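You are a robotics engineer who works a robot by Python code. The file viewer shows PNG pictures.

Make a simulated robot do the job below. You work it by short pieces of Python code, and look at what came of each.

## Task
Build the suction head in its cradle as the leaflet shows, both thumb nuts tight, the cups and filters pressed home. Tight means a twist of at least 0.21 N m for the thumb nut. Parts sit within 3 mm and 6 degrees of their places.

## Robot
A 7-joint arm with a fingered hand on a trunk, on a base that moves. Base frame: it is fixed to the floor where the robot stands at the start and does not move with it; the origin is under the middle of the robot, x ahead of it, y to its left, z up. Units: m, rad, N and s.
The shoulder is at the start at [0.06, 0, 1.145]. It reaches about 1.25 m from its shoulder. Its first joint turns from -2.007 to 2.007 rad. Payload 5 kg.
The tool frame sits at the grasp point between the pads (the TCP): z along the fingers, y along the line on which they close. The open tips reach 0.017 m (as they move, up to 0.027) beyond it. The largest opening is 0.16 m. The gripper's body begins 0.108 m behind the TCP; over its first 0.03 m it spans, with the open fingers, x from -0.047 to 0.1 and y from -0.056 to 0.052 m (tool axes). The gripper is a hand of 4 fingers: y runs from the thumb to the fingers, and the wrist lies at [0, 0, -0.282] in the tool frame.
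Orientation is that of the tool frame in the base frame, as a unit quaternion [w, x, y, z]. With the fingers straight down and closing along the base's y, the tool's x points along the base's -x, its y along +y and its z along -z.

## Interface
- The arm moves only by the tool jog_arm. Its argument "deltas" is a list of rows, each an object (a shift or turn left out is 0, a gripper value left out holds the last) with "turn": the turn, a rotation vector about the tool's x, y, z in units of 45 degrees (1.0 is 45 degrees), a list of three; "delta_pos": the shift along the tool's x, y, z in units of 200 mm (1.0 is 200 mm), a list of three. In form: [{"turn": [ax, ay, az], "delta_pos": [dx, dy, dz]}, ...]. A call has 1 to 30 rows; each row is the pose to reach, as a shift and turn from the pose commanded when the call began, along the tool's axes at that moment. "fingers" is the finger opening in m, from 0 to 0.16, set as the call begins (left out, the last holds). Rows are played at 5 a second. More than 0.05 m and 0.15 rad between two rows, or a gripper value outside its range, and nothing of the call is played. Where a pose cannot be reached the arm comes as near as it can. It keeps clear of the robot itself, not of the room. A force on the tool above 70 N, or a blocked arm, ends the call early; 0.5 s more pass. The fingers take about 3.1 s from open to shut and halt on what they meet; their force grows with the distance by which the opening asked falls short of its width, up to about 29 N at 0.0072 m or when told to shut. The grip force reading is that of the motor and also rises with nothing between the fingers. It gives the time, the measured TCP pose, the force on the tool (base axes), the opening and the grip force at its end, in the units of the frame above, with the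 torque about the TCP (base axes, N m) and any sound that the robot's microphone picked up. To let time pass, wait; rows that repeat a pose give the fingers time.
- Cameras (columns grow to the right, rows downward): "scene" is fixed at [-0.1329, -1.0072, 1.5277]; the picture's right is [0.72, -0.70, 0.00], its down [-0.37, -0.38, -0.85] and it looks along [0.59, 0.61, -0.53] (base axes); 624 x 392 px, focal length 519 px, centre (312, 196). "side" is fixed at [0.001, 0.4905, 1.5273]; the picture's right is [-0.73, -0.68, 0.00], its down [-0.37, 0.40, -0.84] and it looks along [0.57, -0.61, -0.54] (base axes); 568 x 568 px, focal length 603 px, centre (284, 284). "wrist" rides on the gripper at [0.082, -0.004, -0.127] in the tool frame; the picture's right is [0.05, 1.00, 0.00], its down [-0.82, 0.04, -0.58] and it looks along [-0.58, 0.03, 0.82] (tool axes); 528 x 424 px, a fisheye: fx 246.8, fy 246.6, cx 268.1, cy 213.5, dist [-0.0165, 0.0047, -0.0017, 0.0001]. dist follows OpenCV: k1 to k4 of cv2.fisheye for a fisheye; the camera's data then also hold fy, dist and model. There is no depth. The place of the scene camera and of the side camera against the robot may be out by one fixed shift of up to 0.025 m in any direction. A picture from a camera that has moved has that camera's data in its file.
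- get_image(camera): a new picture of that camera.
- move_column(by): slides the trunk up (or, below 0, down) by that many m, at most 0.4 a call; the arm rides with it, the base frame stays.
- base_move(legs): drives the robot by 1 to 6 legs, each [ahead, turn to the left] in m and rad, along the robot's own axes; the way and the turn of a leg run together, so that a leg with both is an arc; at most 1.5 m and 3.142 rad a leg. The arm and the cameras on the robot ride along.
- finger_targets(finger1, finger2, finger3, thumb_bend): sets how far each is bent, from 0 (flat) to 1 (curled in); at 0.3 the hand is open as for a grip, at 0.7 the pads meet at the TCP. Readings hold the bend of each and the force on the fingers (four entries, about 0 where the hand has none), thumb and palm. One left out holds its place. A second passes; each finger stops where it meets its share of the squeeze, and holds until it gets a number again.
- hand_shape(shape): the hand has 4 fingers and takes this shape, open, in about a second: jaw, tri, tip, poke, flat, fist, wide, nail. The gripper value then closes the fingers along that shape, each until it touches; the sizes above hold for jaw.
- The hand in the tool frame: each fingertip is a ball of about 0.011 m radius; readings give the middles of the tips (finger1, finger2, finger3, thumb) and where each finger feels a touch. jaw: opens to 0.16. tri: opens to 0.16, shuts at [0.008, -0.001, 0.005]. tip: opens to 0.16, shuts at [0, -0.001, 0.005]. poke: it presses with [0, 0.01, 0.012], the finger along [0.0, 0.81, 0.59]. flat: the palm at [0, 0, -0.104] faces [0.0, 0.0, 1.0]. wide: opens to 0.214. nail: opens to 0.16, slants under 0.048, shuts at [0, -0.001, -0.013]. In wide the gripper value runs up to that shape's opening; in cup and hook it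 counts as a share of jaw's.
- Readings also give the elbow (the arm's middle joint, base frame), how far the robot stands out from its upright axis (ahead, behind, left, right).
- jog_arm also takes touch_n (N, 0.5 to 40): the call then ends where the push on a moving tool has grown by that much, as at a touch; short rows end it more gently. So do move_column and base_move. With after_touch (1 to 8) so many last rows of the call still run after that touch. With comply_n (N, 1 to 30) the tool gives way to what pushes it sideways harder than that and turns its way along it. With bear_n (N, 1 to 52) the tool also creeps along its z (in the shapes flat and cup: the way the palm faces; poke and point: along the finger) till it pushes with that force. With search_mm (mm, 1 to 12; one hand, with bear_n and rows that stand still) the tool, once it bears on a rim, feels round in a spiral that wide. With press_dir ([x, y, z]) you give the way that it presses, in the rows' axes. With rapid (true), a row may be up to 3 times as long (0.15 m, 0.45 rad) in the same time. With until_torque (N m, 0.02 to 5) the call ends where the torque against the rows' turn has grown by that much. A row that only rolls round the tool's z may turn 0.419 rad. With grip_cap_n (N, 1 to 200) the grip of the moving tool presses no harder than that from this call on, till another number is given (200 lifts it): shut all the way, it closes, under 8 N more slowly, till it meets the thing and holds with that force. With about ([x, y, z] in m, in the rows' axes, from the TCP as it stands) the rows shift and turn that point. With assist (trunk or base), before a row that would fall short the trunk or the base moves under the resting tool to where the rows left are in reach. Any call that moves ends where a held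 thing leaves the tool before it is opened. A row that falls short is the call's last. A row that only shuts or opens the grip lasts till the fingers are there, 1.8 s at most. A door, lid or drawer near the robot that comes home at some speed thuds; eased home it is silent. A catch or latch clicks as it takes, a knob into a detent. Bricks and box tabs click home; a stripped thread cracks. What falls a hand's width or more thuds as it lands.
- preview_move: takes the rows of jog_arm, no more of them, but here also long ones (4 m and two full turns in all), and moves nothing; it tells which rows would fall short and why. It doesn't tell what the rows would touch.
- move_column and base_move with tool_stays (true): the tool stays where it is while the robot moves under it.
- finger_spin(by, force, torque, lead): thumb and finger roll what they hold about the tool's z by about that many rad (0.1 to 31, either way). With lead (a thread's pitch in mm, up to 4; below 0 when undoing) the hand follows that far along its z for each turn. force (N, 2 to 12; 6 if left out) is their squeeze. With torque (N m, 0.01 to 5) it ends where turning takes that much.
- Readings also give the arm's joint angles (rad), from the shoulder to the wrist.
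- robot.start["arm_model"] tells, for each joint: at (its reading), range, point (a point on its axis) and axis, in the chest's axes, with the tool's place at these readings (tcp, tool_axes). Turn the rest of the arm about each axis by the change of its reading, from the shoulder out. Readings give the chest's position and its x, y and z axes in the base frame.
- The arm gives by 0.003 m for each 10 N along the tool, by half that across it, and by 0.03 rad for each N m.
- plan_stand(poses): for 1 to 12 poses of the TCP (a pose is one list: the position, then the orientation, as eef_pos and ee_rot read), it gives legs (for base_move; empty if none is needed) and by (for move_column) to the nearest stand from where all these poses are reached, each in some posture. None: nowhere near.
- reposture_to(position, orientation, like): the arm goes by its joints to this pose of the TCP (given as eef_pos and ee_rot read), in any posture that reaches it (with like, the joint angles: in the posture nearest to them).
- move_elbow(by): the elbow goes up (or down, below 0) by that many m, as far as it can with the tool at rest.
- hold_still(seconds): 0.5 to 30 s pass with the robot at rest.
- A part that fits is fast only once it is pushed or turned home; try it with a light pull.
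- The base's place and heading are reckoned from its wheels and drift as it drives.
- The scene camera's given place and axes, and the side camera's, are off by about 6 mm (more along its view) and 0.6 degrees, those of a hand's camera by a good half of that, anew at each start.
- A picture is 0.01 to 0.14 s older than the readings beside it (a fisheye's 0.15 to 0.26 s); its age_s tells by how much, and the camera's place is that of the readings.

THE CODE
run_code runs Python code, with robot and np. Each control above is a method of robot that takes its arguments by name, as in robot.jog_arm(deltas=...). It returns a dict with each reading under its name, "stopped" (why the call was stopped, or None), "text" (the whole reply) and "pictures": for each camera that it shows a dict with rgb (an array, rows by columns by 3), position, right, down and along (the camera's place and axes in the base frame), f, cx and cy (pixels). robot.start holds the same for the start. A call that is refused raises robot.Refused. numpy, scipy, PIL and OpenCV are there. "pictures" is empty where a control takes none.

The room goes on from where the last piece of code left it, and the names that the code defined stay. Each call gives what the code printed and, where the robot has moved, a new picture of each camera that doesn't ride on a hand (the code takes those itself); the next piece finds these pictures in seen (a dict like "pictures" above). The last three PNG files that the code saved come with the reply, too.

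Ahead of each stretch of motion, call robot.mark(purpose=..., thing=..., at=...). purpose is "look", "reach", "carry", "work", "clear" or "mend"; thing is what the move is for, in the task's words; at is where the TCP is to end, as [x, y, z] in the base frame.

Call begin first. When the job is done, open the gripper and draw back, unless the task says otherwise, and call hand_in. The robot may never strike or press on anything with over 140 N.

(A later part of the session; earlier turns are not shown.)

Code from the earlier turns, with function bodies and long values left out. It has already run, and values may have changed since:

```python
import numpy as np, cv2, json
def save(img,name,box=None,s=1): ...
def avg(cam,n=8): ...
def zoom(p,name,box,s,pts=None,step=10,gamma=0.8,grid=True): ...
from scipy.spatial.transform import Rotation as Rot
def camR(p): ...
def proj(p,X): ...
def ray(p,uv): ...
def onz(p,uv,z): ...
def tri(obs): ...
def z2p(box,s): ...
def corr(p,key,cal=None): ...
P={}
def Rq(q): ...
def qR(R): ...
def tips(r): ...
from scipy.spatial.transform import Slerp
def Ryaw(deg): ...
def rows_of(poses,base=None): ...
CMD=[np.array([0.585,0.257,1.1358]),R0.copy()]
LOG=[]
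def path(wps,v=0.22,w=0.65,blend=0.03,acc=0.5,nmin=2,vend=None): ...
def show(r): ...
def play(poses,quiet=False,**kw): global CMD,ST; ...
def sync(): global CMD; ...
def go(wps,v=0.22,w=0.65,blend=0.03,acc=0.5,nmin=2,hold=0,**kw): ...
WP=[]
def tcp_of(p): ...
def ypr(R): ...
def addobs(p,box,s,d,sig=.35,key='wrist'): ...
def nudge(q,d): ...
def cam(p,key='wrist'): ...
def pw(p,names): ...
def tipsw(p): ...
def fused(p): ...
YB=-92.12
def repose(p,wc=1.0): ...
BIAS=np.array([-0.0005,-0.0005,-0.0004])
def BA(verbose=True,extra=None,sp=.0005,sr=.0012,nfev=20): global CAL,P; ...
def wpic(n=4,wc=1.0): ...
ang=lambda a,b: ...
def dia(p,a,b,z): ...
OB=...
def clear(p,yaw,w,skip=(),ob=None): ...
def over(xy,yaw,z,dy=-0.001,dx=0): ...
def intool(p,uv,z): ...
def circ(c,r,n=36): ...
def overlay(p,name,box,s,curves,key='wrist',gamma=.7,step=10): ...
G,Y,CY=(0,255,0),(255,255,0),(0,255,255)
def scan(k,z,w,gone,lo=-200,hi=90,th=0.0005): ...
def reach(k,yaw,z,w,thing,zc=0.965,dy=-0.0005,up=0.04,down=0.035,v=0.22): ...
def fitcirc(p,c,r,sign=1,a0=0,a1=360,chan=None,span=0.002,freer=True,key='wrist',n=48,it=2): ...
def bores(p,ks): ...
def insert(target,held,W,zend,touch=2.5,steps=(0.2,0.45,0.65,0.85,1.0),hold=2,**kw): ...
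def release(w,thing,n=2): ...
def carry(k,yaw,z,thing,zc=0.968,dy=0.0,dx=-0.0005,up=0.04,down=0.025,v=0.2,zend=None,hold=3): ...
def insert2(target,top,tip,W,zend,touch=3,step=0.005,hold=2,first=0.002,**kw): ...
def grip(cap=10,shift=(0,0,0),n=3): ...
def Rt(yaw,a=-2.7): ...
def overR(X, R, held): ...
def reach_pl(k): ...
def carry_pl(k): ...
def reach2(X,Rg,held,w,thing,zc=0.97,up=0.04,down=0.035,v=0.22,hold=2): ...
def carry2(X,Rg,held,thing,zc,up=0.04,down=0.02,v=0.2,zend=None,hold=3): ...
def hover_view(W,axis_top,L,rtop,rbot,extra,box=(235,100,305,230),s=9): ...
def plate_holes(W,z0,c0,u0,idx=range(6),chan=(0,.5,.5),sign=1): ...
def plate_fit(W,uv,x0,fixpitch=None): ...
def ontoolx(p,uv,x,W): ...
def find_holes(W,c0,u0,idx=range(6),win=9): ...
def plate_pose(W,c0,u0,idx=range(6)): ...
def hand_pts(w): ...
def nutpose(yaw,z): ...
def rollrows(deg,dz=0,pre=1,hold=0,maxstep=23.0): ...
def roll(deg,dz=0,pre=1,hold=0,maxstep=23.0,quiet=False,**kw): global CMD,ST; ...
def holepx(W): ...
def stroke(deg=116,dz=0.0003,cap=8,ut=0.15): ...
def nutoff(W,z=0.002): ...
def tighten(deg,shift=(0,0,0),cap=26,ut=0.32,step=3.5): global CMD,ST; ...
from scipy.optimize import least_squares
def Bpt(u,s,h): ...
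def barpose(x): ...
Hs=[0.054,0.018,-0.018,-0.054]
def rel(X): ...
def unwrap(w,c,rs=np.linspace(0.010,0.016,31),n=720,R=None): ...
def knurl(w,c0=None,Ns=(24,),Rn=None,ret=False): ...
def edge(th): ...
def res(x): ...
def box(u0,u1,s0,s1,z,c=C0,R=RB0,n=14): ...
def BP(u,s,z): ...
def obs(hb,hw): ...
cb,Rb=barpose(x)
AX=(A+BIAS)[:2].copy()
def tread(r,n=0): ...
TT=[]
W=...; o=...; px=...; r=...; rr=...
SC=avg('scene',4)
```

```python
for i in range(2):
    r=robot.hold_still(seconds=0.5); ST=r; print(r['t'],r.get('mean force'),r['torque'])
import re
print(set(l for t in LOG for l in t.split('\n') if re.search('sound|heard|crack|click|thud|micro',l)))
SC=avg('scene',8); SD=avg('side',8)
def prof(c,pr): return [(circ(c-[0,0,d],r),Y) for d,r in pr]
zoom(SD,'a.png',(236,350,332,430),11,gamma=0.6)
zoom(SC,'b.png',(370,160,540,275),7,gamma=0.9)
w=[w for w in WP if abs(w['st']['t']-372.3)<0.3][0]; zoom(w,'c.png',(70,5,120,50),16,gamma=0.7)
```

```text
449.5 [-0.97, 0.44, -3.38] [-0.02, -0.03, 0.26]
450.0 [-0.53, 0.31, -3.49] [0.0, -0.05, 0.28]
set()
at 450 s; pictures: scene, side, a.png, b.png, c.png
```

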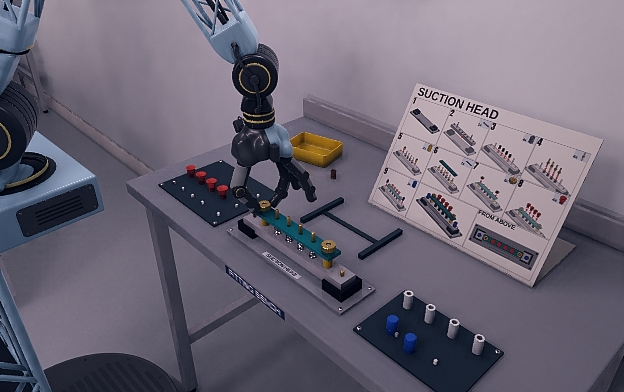

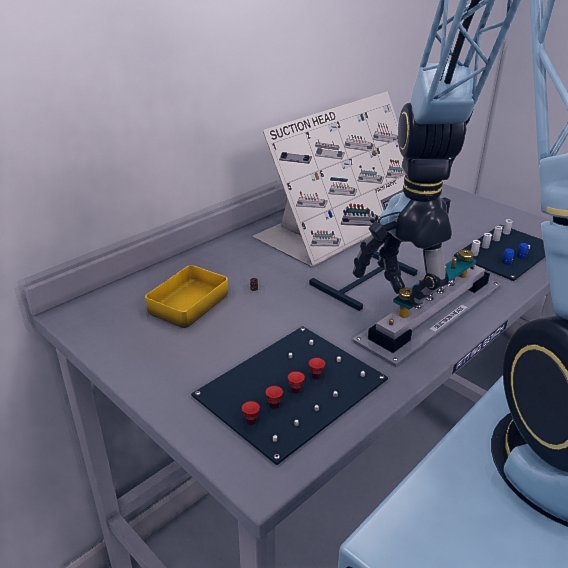

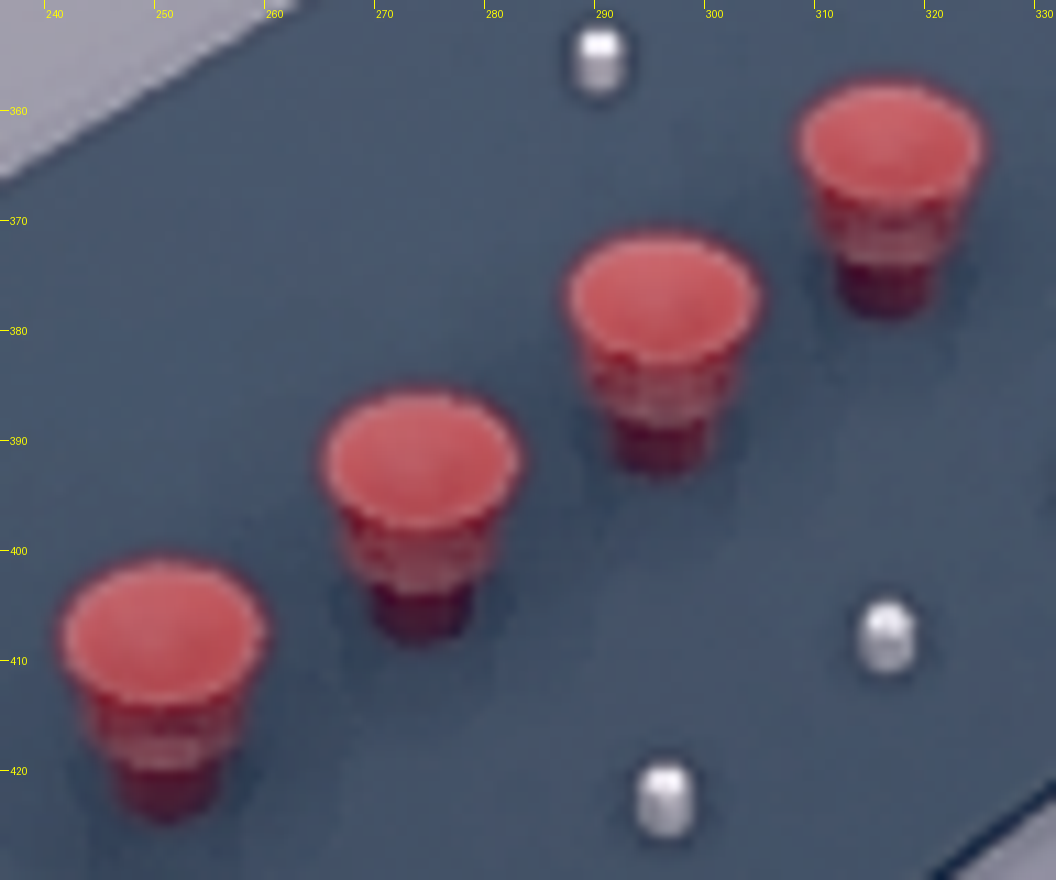

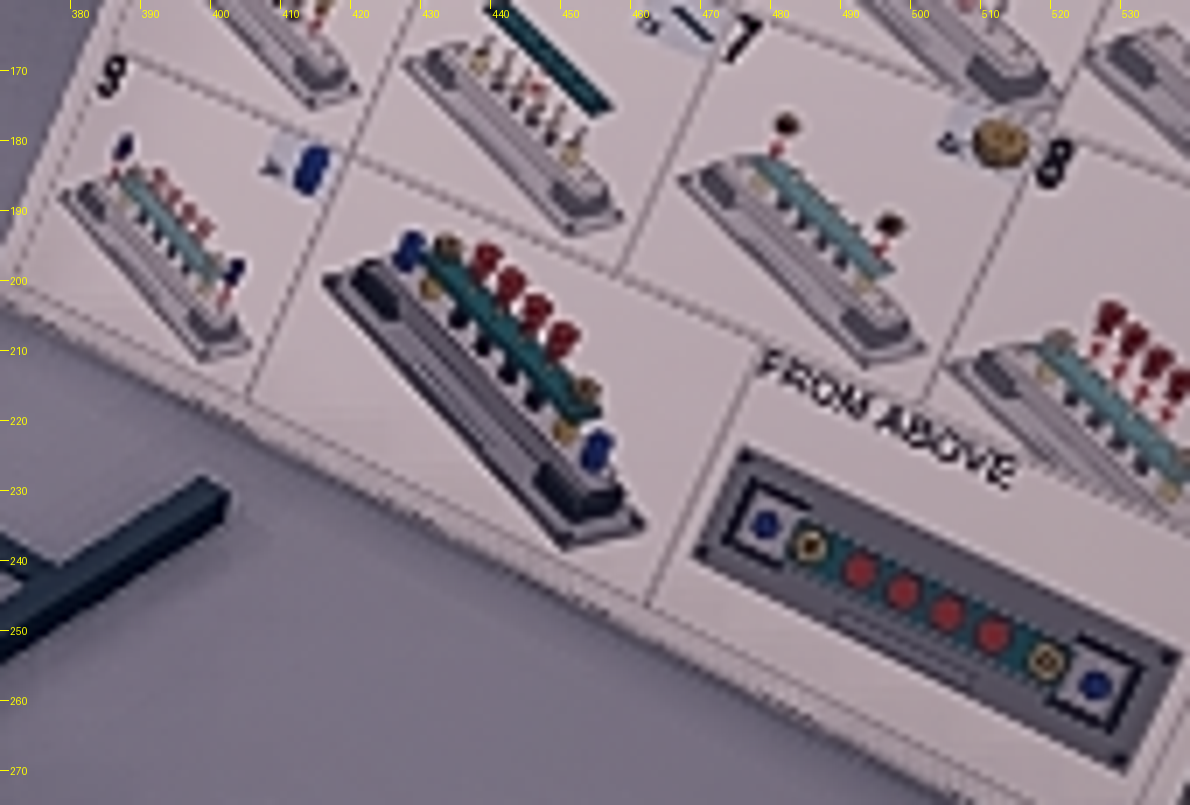

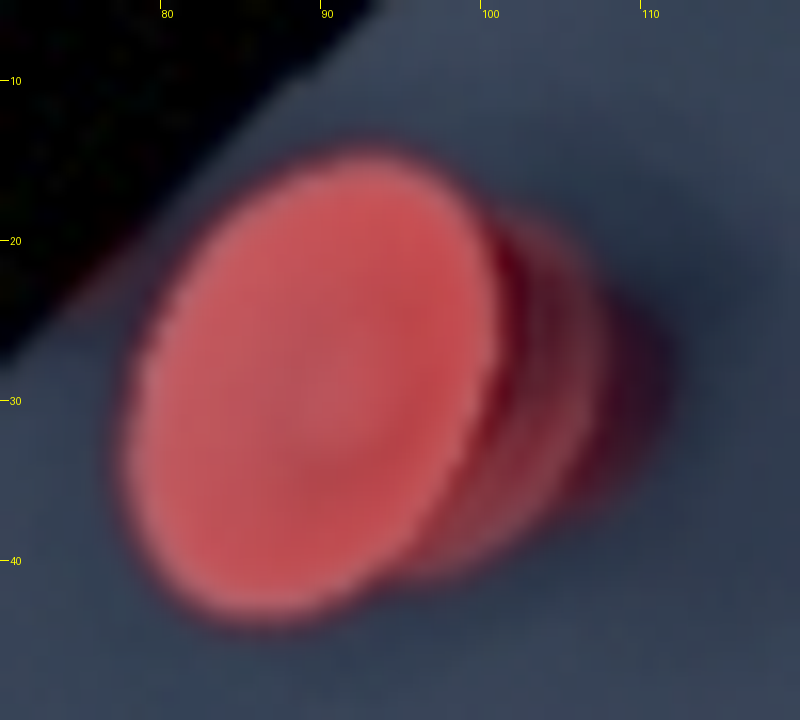

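```python
AXL=AX.copy()
AX=P['SR'][:2]+[0.0008,-0.0003]; print(AX)
g,Rg=nutpose(-84,0.9362)
release(0.036,'thumb nut',1)
p=CMD[0].copy(); Rp=CMD[1]
robot.mark(purpose='mend',thing='thumb nut',at=g.tolist())
d=(g-p)/np.linalg.norm(g-p); sl=Slerp([0,1],Rot.from_matrix([Rp,Rg]))
wps=[(np.r_[p[:2],0.968],Rp),(np.r_[(p+d*.04)[:2],0.975],sl(.15).as_matrix()),(np.r_[(g-d*.04)[:2],0.975],sl(.85).as_matrix()),(np.r_[g[:2],0.966],Rg),(g,Rg)]
ps=path(wps,v=0.18,acc=0.33,blend=0.015); r=play(ps+[ps[-1]]*2)
W=wpic(3); zoom(W,'b.png',(208,150,328,250),7); o,rr,e,px=nutoff(W); print(o,rr,px,holepx(W),knurl(W),W['tcp'][0])
```

```text
[ 0.427  -0.4833]
t 454.8 pos [0.4302, -0.4815, 0.9362] ypr [-83.84  -0.09   0.08] F [0.1, -1.5, 0.3] T [0.01, 0.01, -0.01] w 0.0377 g 0.1 ff [0.0, 0.0, 0.0, 0.0, 0.0, 0.1] stop: None
   tips [[0.0305, 0.1241, -0.0151], [0.0, 0.0292, 0.0067], [-0.0296, 0.1225, -0.0124], [0.0002, -0.0309, 0.0036]] {'mean force': [-0.49, 0.3, -0.72], "joints allow a turn about the tool's z of": [4.887, -2.793]}
[-0.0005 -0.0034  0.002 ] 0.01366718043267465 [264.0946 202.2306] (array([269.22, 202.69]), np.float64(4.5)) [(24, np.float64(2.05), np.float64(9.0))] [ 0.4291 -0.4823  0.9367]
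at 455 s; pictures: scene, side, b.png
```

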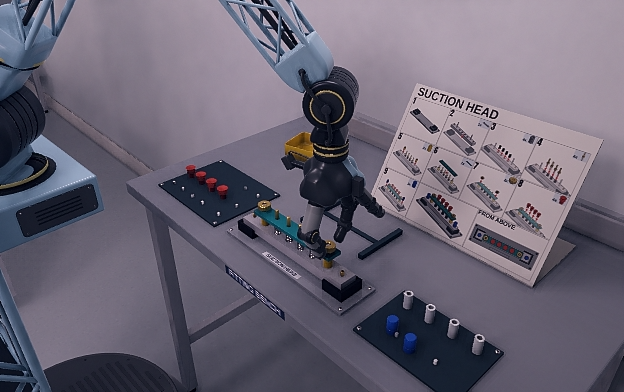

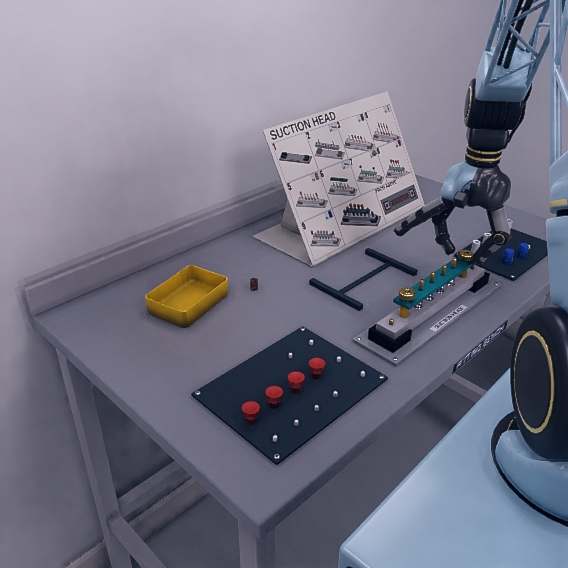

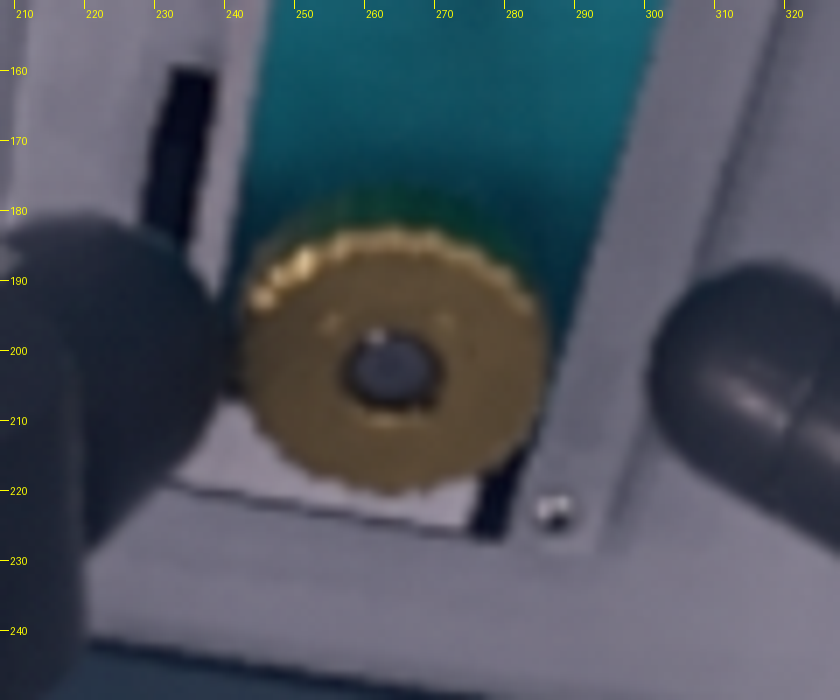

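```python
print(CMD[0],BIAS,np.array(ST['eef_pos'])-CMD[0])
robot.mark(purpose='work',thing='thumb nut',at=[0.427,-0.482,0.936])
r=tighten(10,(-0.0003,-0.0031,0),cap=26,ut=0.30,step=3.4)
W=wpic(3); zoom(W,'b.png',(208,150,328,250),7); o,rr,e,px=nutoff(W); print(o,rr,px,knurl(W))
for i in range(2):
    r=robot.hold_still(seconds=0.5); ST=r; print(r['t'],r.get('mean force'),r['torque'])
```

```text
[ 0.4281 -0.4827  0.9366] [-0.0005 -0.0005 -0.0004] [ 0.0021  0.0012 -0.0004]
t: 457.9
eef_pos: [0.4275, -0.4827, 0.9362]
ee_rot: [0.001, 0.718, 0.696, 0.002]
contact_force: [0.3, 0.5, -0.2]
torque: [0.04, 0.03, 0.25]
gripper_width: 0.0247
gripper_force: 26.0
shape: tip
bend: [0.26, 0.66, 0.27, 0.64]
finger forces: [0.0, 24.4, 0.0, 0.1, 23.9, 0.1]
fingertips: [[0.0301, 0.0947, 0.0033], [-0.0006, 0.0195, 0.0047], [-0.0299, 0.0953, 0.0049], [-0.0005, -0.0241, 0.0028]]
touch: [-, [-0.0001, 0.0131, 0.005], -, [0.0012, -0.0143, 0.0028]]
joint angles: [0.829, 0.531, -0.115, 1.953, 0.098, 0.661, -0.977]
elbow: [0.2546, -0.2163, 1.5535]
joints allow a turn about the tool's z of: [4.887, -2.967]
trunk travel left (down, up): [-0.5, 0.49]
robot x, y, heading: [-0.0015, 0.0009, -0.001]
stands out: [0.536, 0.31, 0.35, 0.552]
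chest position: [0.0001, 0.0003, 1.1455]
chest axes: [[1.0, 0.0001, -0.0001], [-0.0001, 1.0, 0.0001], [0.0001, -0.0001, 1.0]]
stopped in row 12: the torque grew by the amount asked; the commanded pose is now the measured one
[-91.7826   0.0848   0.2418]
[-0.0004 -0.0003  0.002 ] 0.013735442769900519 [269.2267 202.2831] [(24, np.float64(1.08), np.float64(6.9))]
458.4 [0.83, 0.57, 0.11] [0.03, 0.0, 0.25]
458.9 [0.48, 0.39, 0.39] [0.03, 0.0, 0.29]
at 459 s; pictures: scene, side, b.png
```

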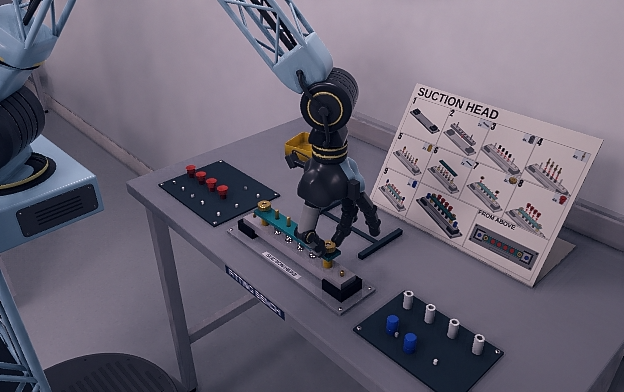

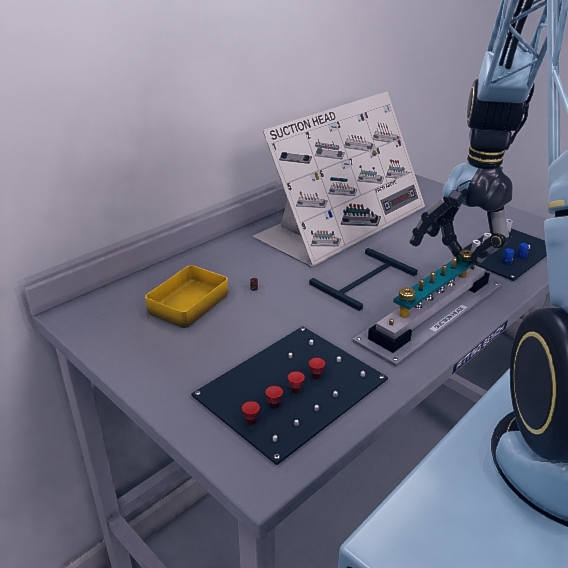

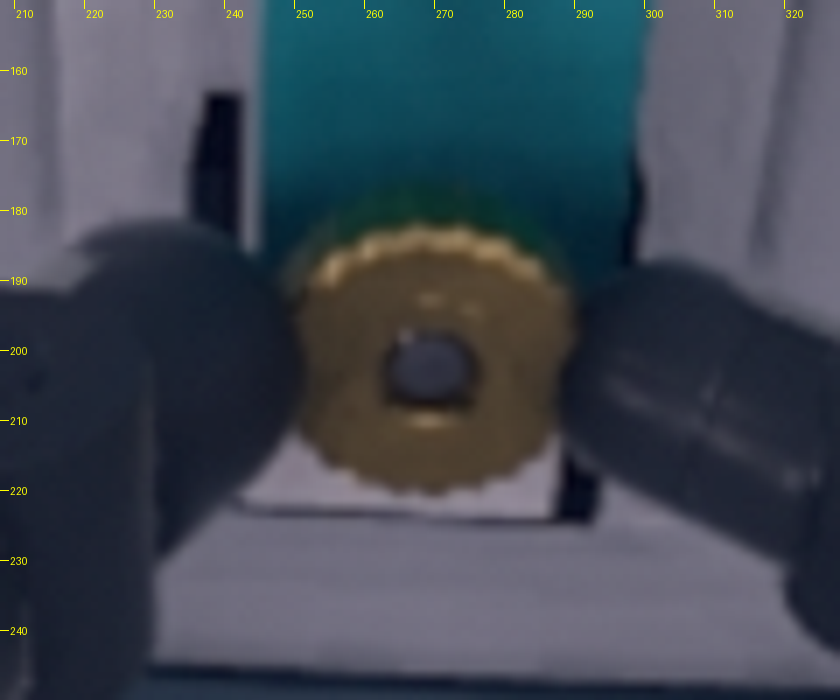

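```python
BIAS=np.zeros(3)
CT=np.array([0,-0.0003,-0.005]); RC=Rt(YB,-2.7)
for k in('cup4','cup3','cup2','cup1'):
    print(k,clear(over(P[k],YB,0.8714),YB,0.038,[k]),robot.preview_move(deltas=rows_of([(overR(P[k],RC,CT),RC)]))['text'][:60].replace('\n',' '))
release(0.038,'thumb nut',1)
r=reach2(P['cup4'],RC,CT,0.038,'cup',zc=0.975,up=0.033,down=0.04)
W=wpic(3); zoom(W,'a.png',(168,110,368,290),4)
def cupoff(W,z=-0.005,r0=0.0133):
    t,R=W['tcp']; c=t+R@np.array([0,0,z])
    c,rr,e=fitcirc(W,c,r0,sign=-1,span=0.004,chan=[1,0,-0.5]); c,rr,e=fitcirc(W,c,rr,sign=-1,span=0.001,chan=[1,0,-0.5])
    return R.T@(c-t),rr,e,proj(cam(W),c)[0]
t,R=W['tcp']; print(cupoff(W),R.T@(P['cup4']-t),t-CMD[0])
SC=avg('scene',6); SD=avg('side',6)
cur=[(circ(np.r_[P[k][:2],0.9395],0.00375),G) for k in('H1','H2','H3','H4')]+[(circ(P[k],0.004),G) for k in('NL','NR')]
overlay(SC,'b.png',(230,190,380,310),7,cur,key='scene');overlay(SD,'c.png',(360,230,500,360),8,cur,key='side')
```

```text
cup4 (np.float64(0.005112560138536332), 'peg_spr2') every row is in reach fingertips at the last pose, as now be
cup3 (np.float64(0.007797154606233236), 'peg_spr1') every row is in reach fingertips at the last pose, as now be
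cup2 (np.float64(0.008365928263103993), 'peg5') every row is in reach fingertips at the last pose, as now be
cup1 (np.float64(0.007434734685630729), 'peg6') every row is in reach fingertips at the last pose, as now be
t 464.1 pos [0.4695, -0.094, 0.8703] ypr [-92.52  -0.27   2.44] F [-0.4, 0.1, -0.5] T [-0.01, 0.04, 0.03] w 0.0401 g 0.0 ff [0.0, 0.0, 0.0, 0.0, 0.0, 0.1] stop: None
   tips [[0.0287, 0.124, -0.0157], [0.0004, 0.0286, 0.0065], [-0.0296, 0.1253, -0.0155], [0.0001, -0.0322, 0.0043]] {'mean force': [0.1, -0.25, -0.03], "joints allow a turn about the tool's z of": [4.363, -4.014]}
(array([-0.0006, -0.0015, -0.0051]), np.float64(0.013304862968992413), np.float64(5.620658063157901e-05), array([267.1857, 208.9485])) [ 0.0014 -0.0006 -0.0056] [ 0.0003 -0.0014 -0.0006]
at 464 s; pictures: scene, side, a.png, b.png, c.png
```

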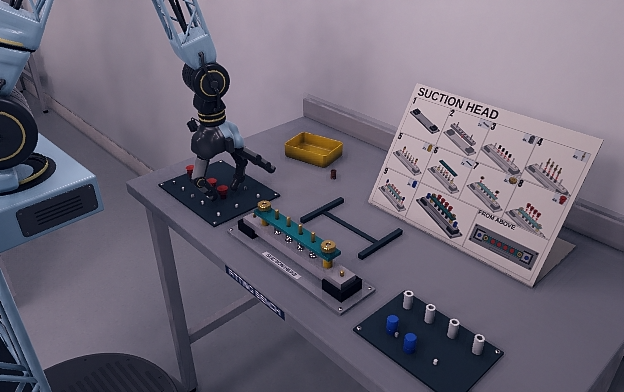

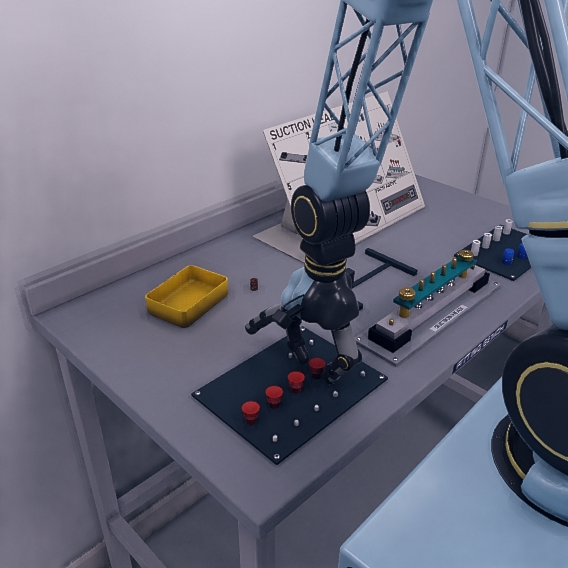

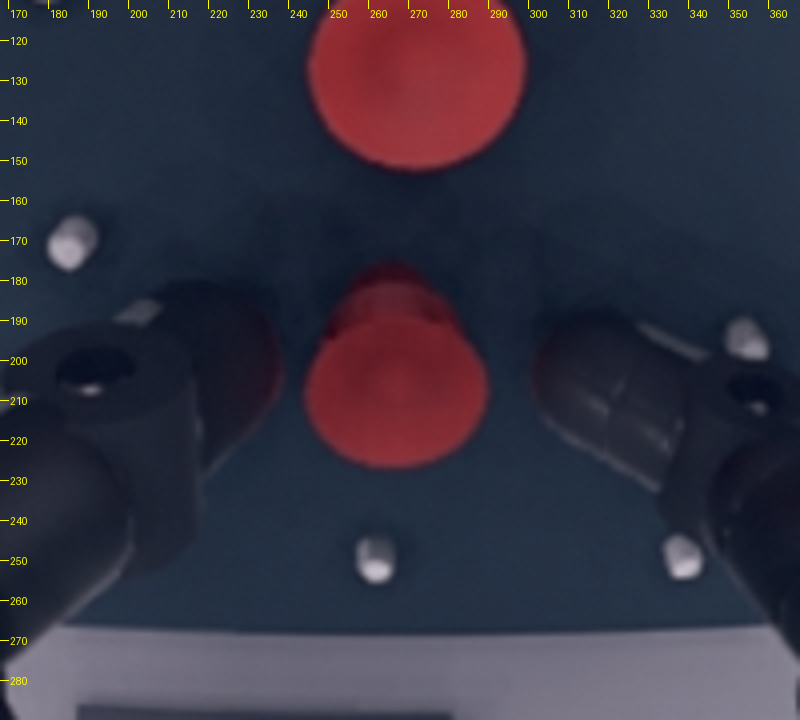

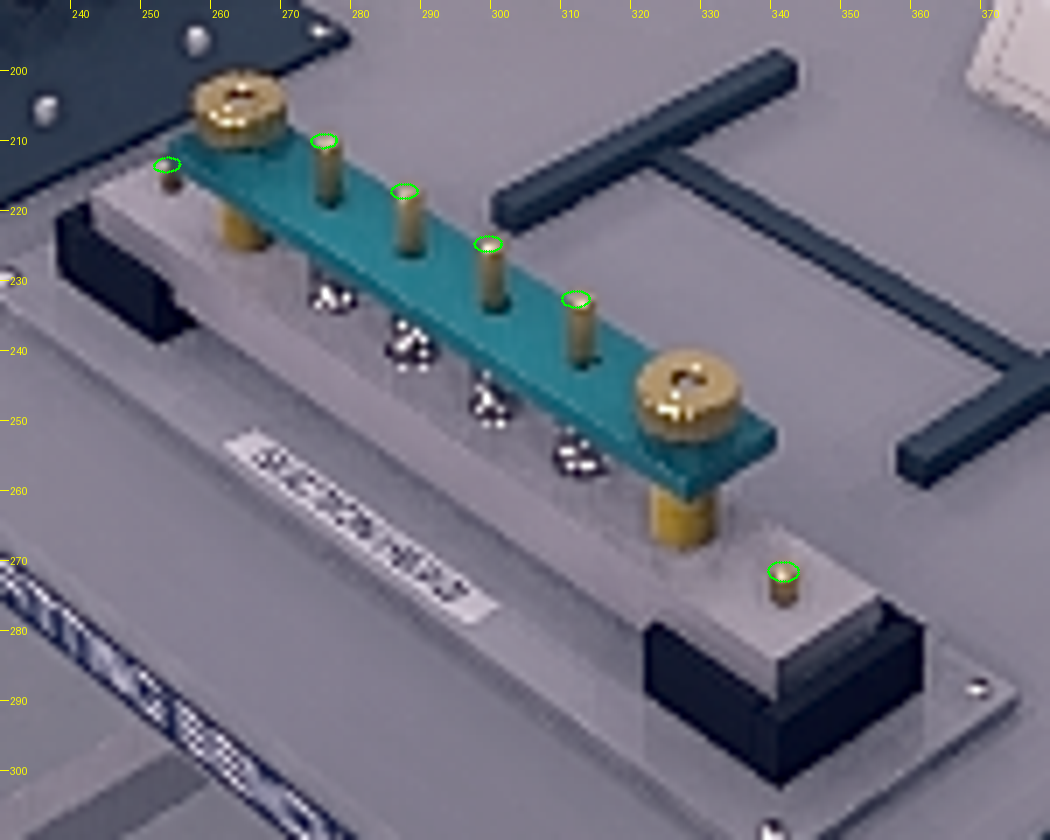

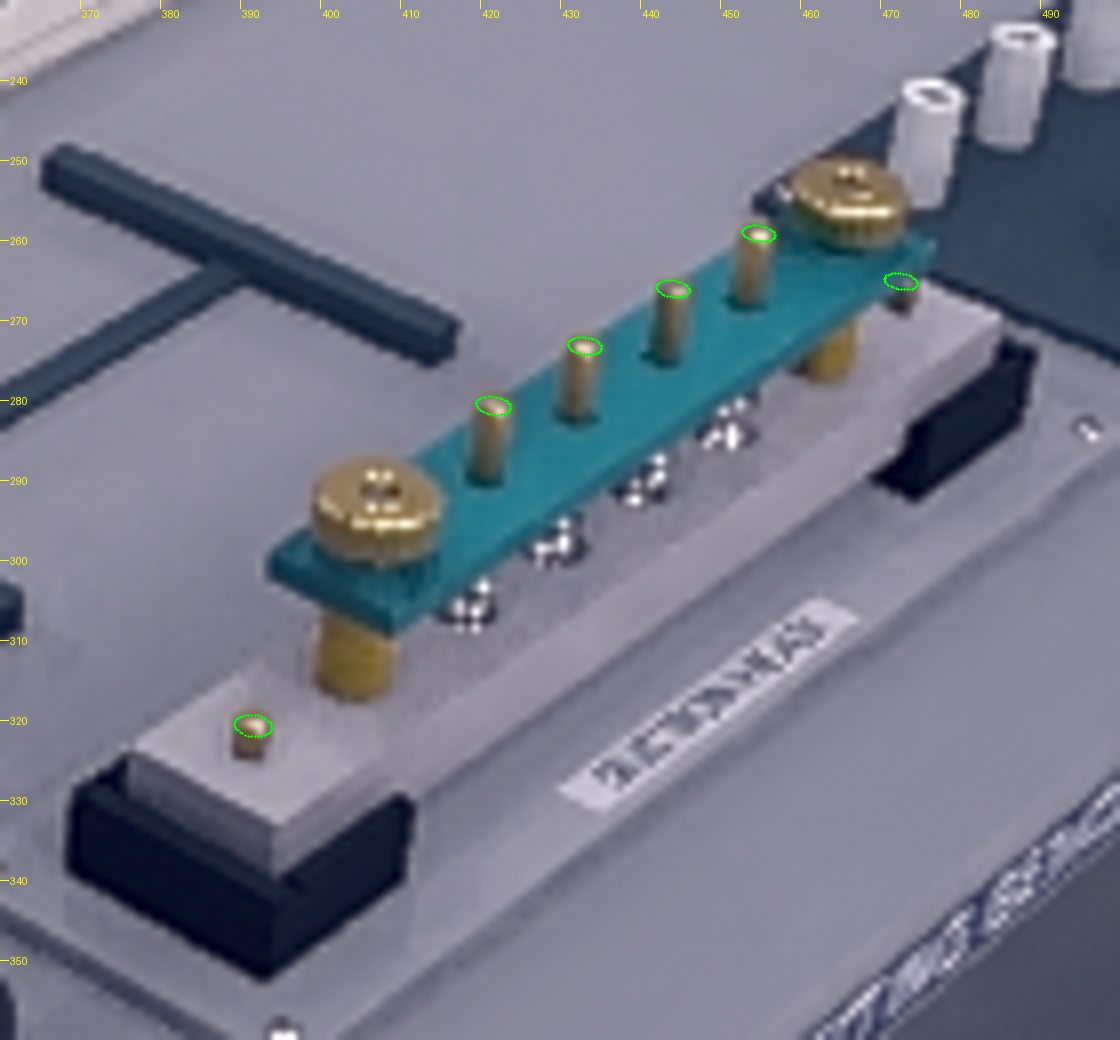

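```python
for k in('cup1','cup2','cup3','cup4'): P[k]=P[k]+[0,-0.0017,0]
for k,s in zip(('H1','H2','H3','H4'),Hs): P['T'+k[1]]=np.r_[(cb+Rb@[0,s,0.0553])[:2],0.9395]
P['NL']=np.r_[(cb+Rb@[0,0.134,0.0083])[:2],0.8925]; P['NR']=np.r_[(cb+Rb@[0,-0.134,0.0083])[:2],0.8925]
print({k:P[k] for k in('T1','T2','T3','T4','NL','NR')})
r=grip(12,shift=CMD[1]@np.array([-0.0006,-0.0014,0]),n=6)
W=wpic(3); print(cupoff(W)); t,R=W['tcp']; o=cupoff(W)[0]; c=t+R@o
overlay(W,'a.png',(225,160,315,245),9,[(circ(c,0.0133),Y),(circ(c-[0,0,0.015],0.0106),CY),(circ(c-[0,0,0.0285],0.007),G)])
```

```text
{'T1': array([ 0.4324, -0.3331,  0.9395]), 'T2': array([ 0.4309, -0.3691,  0.9395]), 'T3': array([ 0.4294, -0.4051,  0.9395]), 'T4': array([ 0.4279, -0.441 ,  0.9395]), 'NL': array([ 0.4356, -0.2532,  0.8925]), 'NR': array([ 0.4246, -0.521 ,  0.8925])}
t 465.7 pos [0.4678, -0.0928, 0.8698] ypr [-92.52  -0.27   2.44] F [-1.0, 0.0, 0.0] T [0.0, 0.01, 0.0] w 0.0166 g 11.1 ff [0.0, 6.6, 0.1, 0.0, 6.6, 0.0] stop: None
   tips [[0.0304, 0.1209, -0.0116], [-0.0009, 0.0172, 0.0063], [-0.0295, 0.1198, -0.0114], [-0.0001, -0.0208, 0.0045]] {'mean force': [-0.11, 0.14, 0.33], 'touch': [None, [0.0023, 0.0101, 0.0048], None, [0.0022, -0.0114, 0.0041]], "joints allow a turn about the tool's z of": [4.363, -4.014]}
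(array([ 0.0006,  0.0011, -0.005 ]), np.float64(0.013272346115057832), np.float64(0.00015610299134220806), array([271.7023, 207.3355]))
at 466 s; pictures: scene, side, a.png
```

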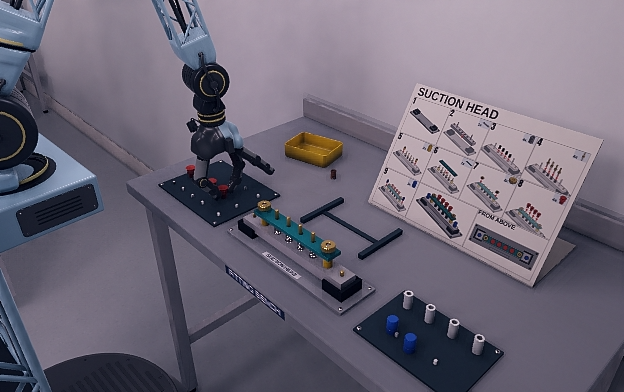

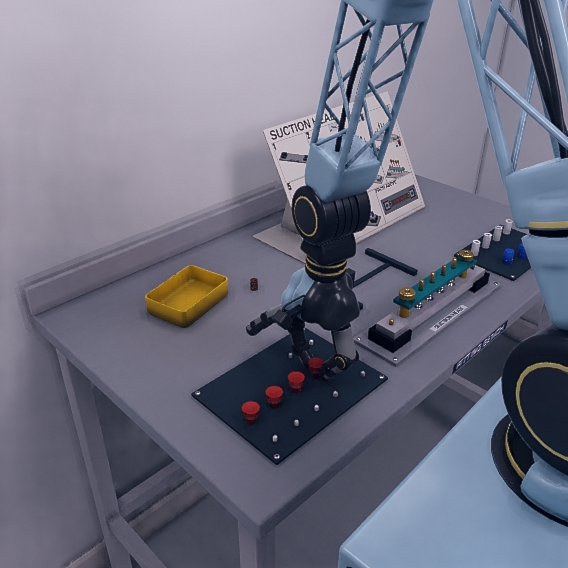

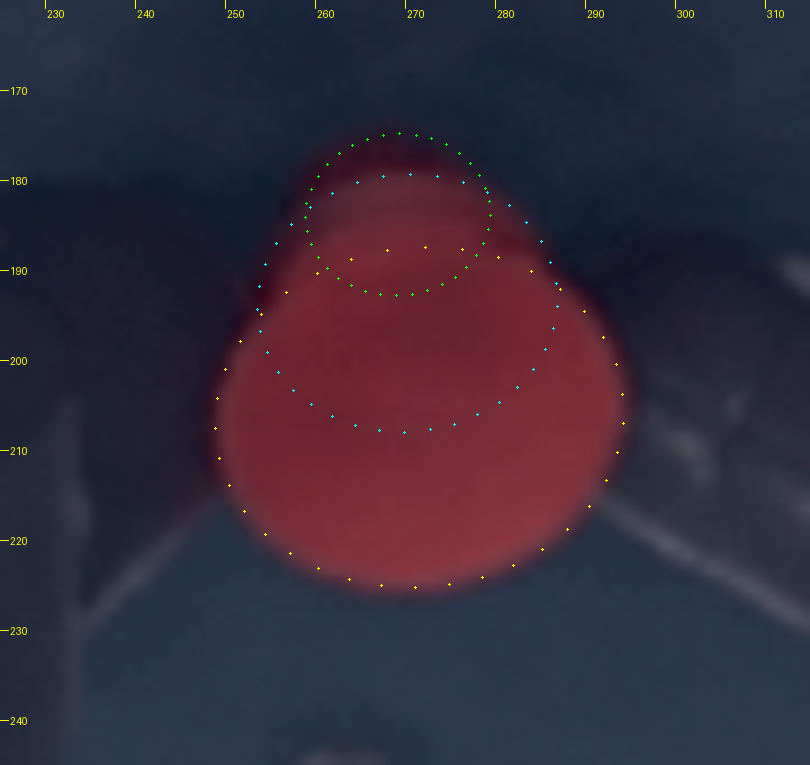

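```python
OB.pop('cup4',None); OB['peg_cup4']=(P['cup4'][:2].copy(),0.004,0.857)
def cupbot(top): return np.array(top)+RC.T@np.array([0,0,-0.0285])
top=np.array([0.0008,0.0008,-0.005])
r=carry2(P['T4']+[0,0,0.013],RC,cupbot(top),'cup',zc=0.99,zend=0.952)
W=wpic(4); o,rr,e,px=cupoff(W); print(o,rr,px); t,R=W['tcp']
hover_view(W,o,0.0285,0.0133,0.007,[(circ(P['T4'],0.00375),G),(circ(P['T3'],0.00375),G),(circ(t+R@o-[0,0,0.015],0.0106),CY)],box=(235,125,305,230),s=9)
```

```text
t 469.5 pos [0.4269, -0.4419, 0.9736] ypr [-92.52  -0.27   2.44] F [0.1, -0.4, -0.7] T [0.0, 0.0, 0.0] w 0.0164 g 12.3 ff [0.1, 9.6, 0.0, 0.1, 9.4, 0.0] stop: None
   tips [[0.0301, 0.0946, 0.0039], [-0.0009, 0.0172, 0.0063], [-0.0303, 0.0966, 0.0055], [0.0, -0.0206, 0.0039]] {'mean force': [0.6, 0.01, -0.19], 'touch': [None, [0.0021, 0.01, 0.0054], None, [0.0025, -0.0098, 0.0047]], "joints allow a turn about the tool's z of": [4.887, -2.967]}
[ 0.0005  0.0015 -0.0049] 0.013186040622302187 [272.4536 207.4901]
tcp [ 0.4273 -0.441   0.9745]
axis in tool [ 0.0005  0.0015 -0.0049] [[272.4536 207.4901]]
axis in tool [0.0006 0.0003 0.0235] [[269.8916 184.2145]]
at 470 s; pictures: scene, side, a.png, b.png, c.png
```

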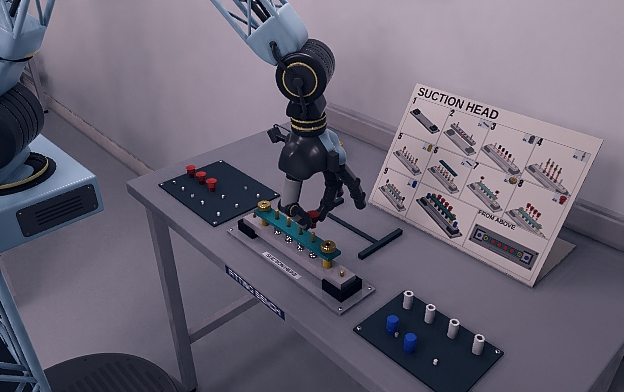

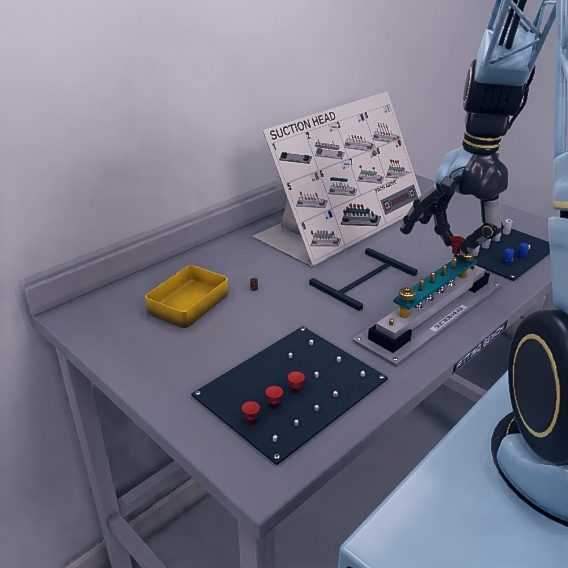

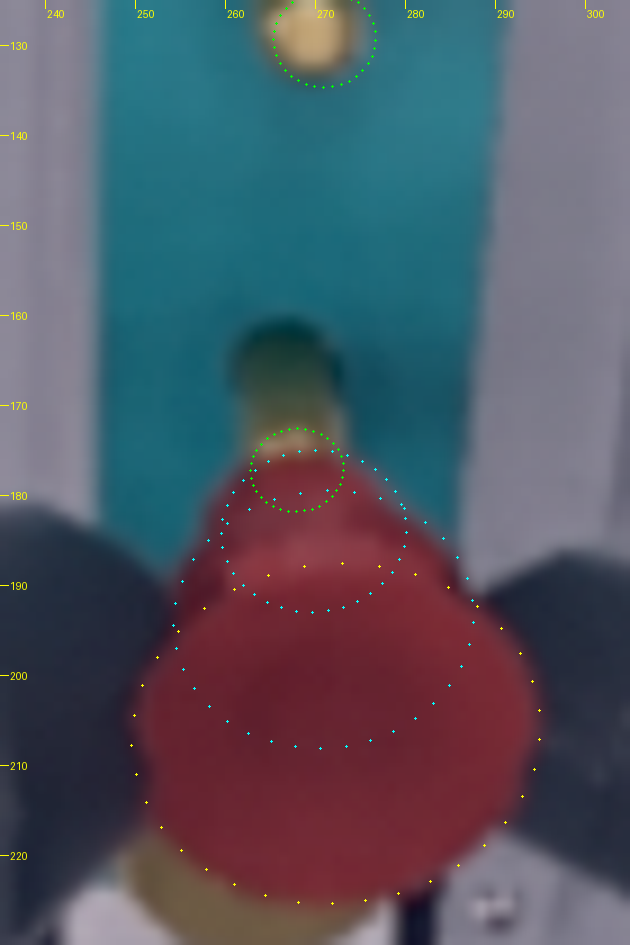

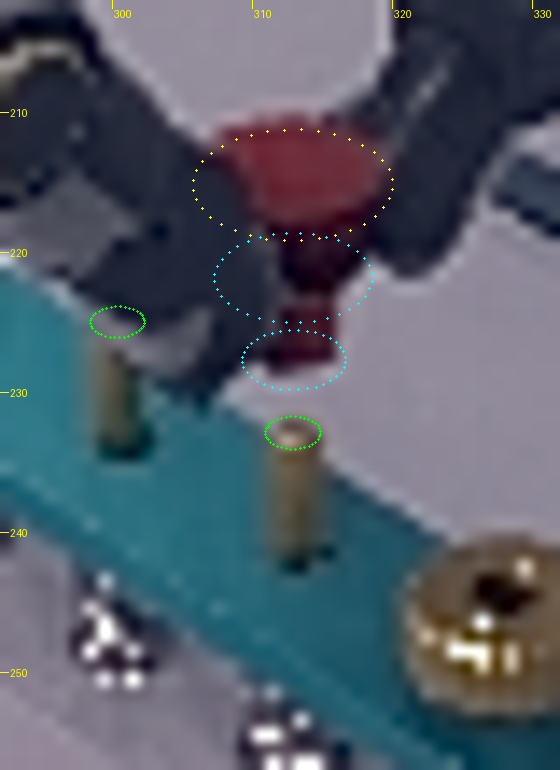

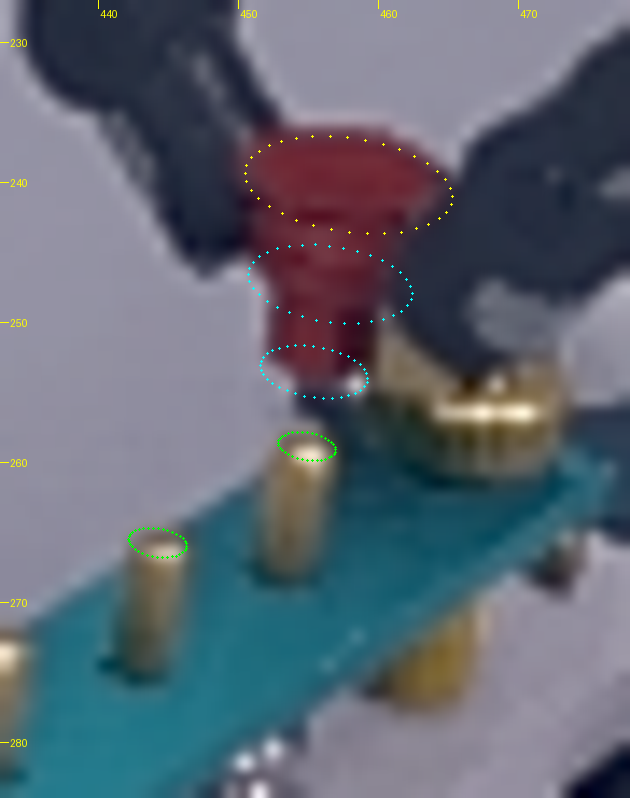

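```python
SC=avg('scene',8); SD=avg('side',8)
def tri3(ws,sc=None,sd=None,x0=None):
    ob=[(cam(W),ws,1.5)]+([(cam(SC,'scene'),sc,1)] if sc is not None else [])+([(cam(SD,'side'),sd,1)] if sd is not None else [])
    f=least_squares(lambda X:np.concatenate([(proj(c,X)[0]-q)*w for c,q,w in ob]),W['tcp'][0].copy()); return f.x,np.round(f.fun,2)
t,R=W['tcp']
a=tri3((272.45,207.5),(312.6,214.3),(457.4,239.4)); b=tri3((267.7,184),(312.2,226.5),(455.6,252.1)); s=tri3((267.3,177.2),(312.9,232.9),(454.9,259)); s3=tri3((269.5,128.2),(300.2,224.9),(444.2,266))
for n,q in zip('abss',(a,b,s,s3)): print(n,q,R.T@(q[0]-t))
print(P['T4'],P['T3'],(a[0]-b[0]),(b[0]-s[0]))
zoom(SC,'b.png',(298,205,328,245),20,gamma=0.6,step=5); zoom(SD,'c.png',(442,230,472,272),20,gamma=0.6,step=5); zoom(W,'a.png',(245,150,300,230),11,gamma=0.6,step=5)
```

```text
a (array([ 0.4286, -0.4394,  0.9812]), array([ 0.1 ,  0.01, -0.15, -0.09,  0.38,  0.22])) [ 0.0017  0.0014 -0.0067]
b (array([ 0.4271, -0.4387,  0.9542]), array([ 0.19,  0.13, -0.49, -0.23,  0.35,  0.63])) [ 0.0024 -0.0012  0.0203]
s (array([ 0.4274, -0.4409,  0.9396]), array([ 0.09, -0.01, -0.17,  0.07,  0.24, -0.03])) [ 0.0002 -0.0014  0.0349]
s (array([ 0.4284, -0.4042,  0.9396]), array([ 0.16,  0.04, -0.47,  0.09,  0.31,  0.08])) [ 0.0369 -0.0021  0.0347]
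[ 0.4279 -0.441   0.9395] [ 0.4294 -0.4051  0.9395] [ 0.0015 -0.0007  0.027 ] [-0.0004  0.0022  0.0146]
at 470 s; pictures: b.png, c.png, a.png
```

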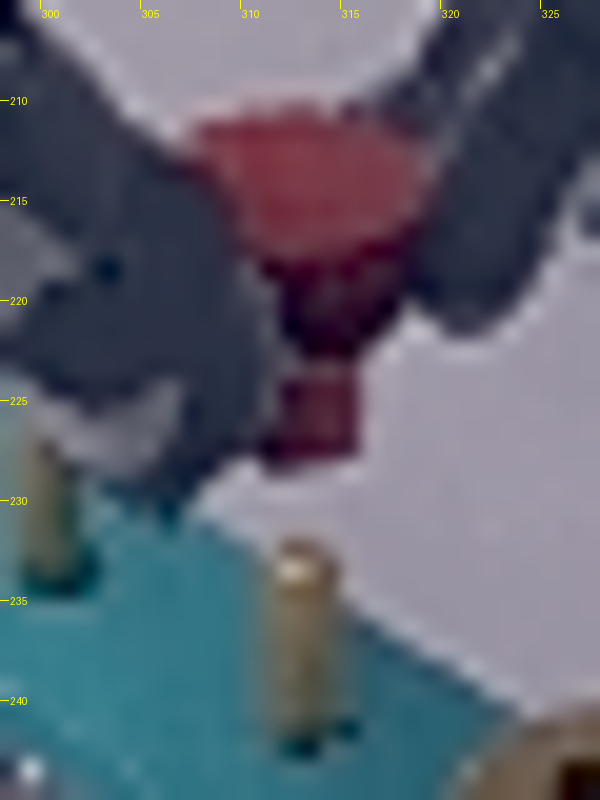

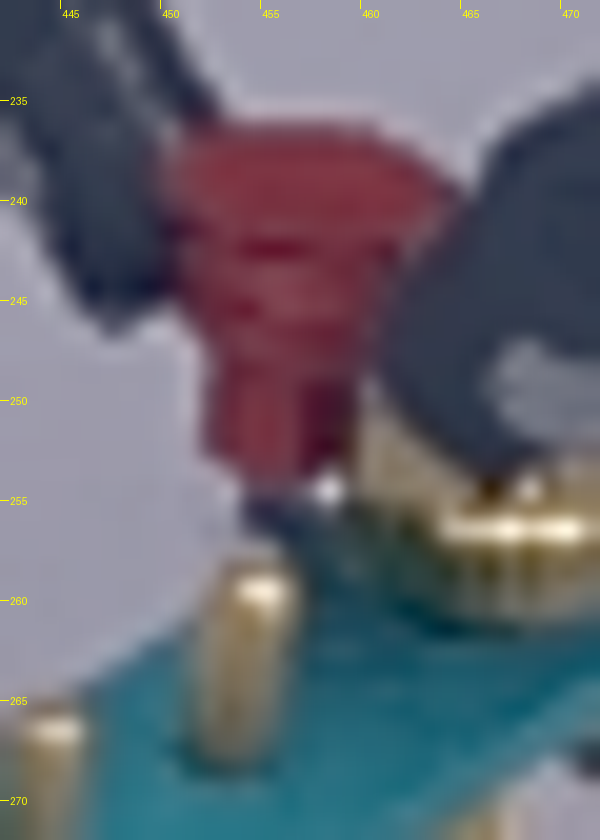

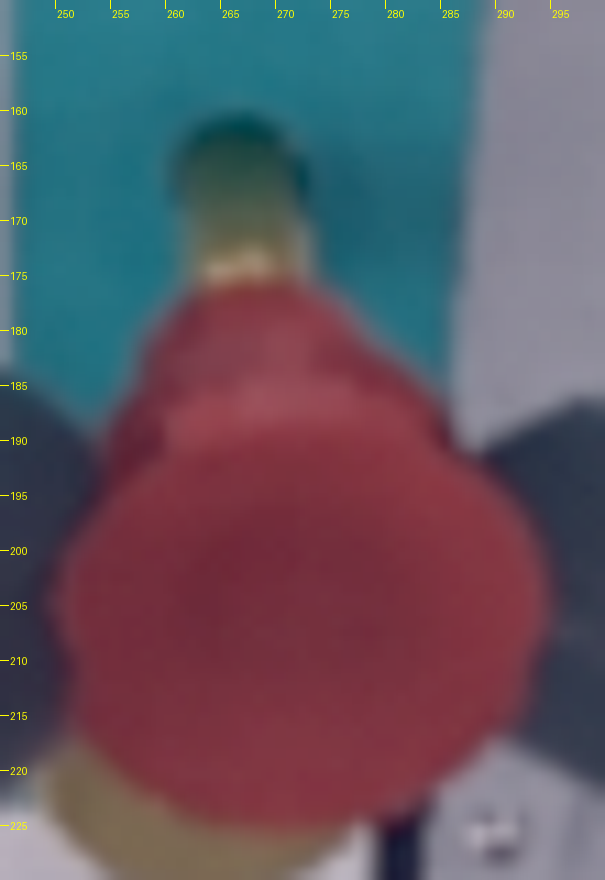

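```python
top=np.array([0.0017,0.0014,-0.0067]); bot=np.array([0.0019,-0.0011,0.0205])
r=insert2(s[0],top,bot,W,zend=0.943,touch=3,step=0.003,hold=2)
W=wpic(4); o,rr,e,px=cupoff(W,-0.0067); print(o,rr,px); t,R=W['tcp']
hover_view(W,o,0.0275,0.0133,0.007,[(circ(P['T4'],0.00375),G),(circ(P['T3'],0.00375),G)],box=(235,125,305,230),s=9)
```

```text
corr mm [-0.76 -1.61] tilt deg [-0.36 -2.79  0.  ] dz 0.0315
t 472.1 pos [0.4269, -0.4443, 0.951] ypr [-92.45  -0.38   5.2 ] F [0.2, 0.5, 3.2] T [0.05, 0.02, 0.02] w 0.0166 g 12.2 ff [0.0, 10.9, 0.0, 0.0, 10.1, 0.0] stop: stopped in row 11: the force on the tool changed by as much as was asked; the commanded pose now lies on the row's line, as far along as the tool got
   tips [[0.0301, 0.0946, 0.0039], [-0.0009, 0.0172, 0.0063], [-0.0303, 0.0966, 0.0055], [0.0, -0.0206, 0.0039]] {'touch': [None, [0.0017, 0.0113, 0.0049], None, [0.0027, -0.0098, 0.0032]], "joints allow a turn about the tool's z of": [4.887, -2.967], 'heard': 'snap', 'stopped in row 11': "the force on the tool changed by as much as was asked; the commanded pose now lies on the row's line, as far along as the tool got"}
[ 0.0012  0.0018 -0.0065] 0.013106238492870728 [273.0267 208.0976]
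tcp [ 0.4265 -0.4432  0.9511]
axis in tool [ 0.0012  0.0018 -0.0065] [[273.0267 208.0976]]
axis in tool [ 0.0014 -0.0008  0.0208] [[268.4516 185.0547]]
at 472 s; pictures: scene, side, a.png, b.png, c.png
```

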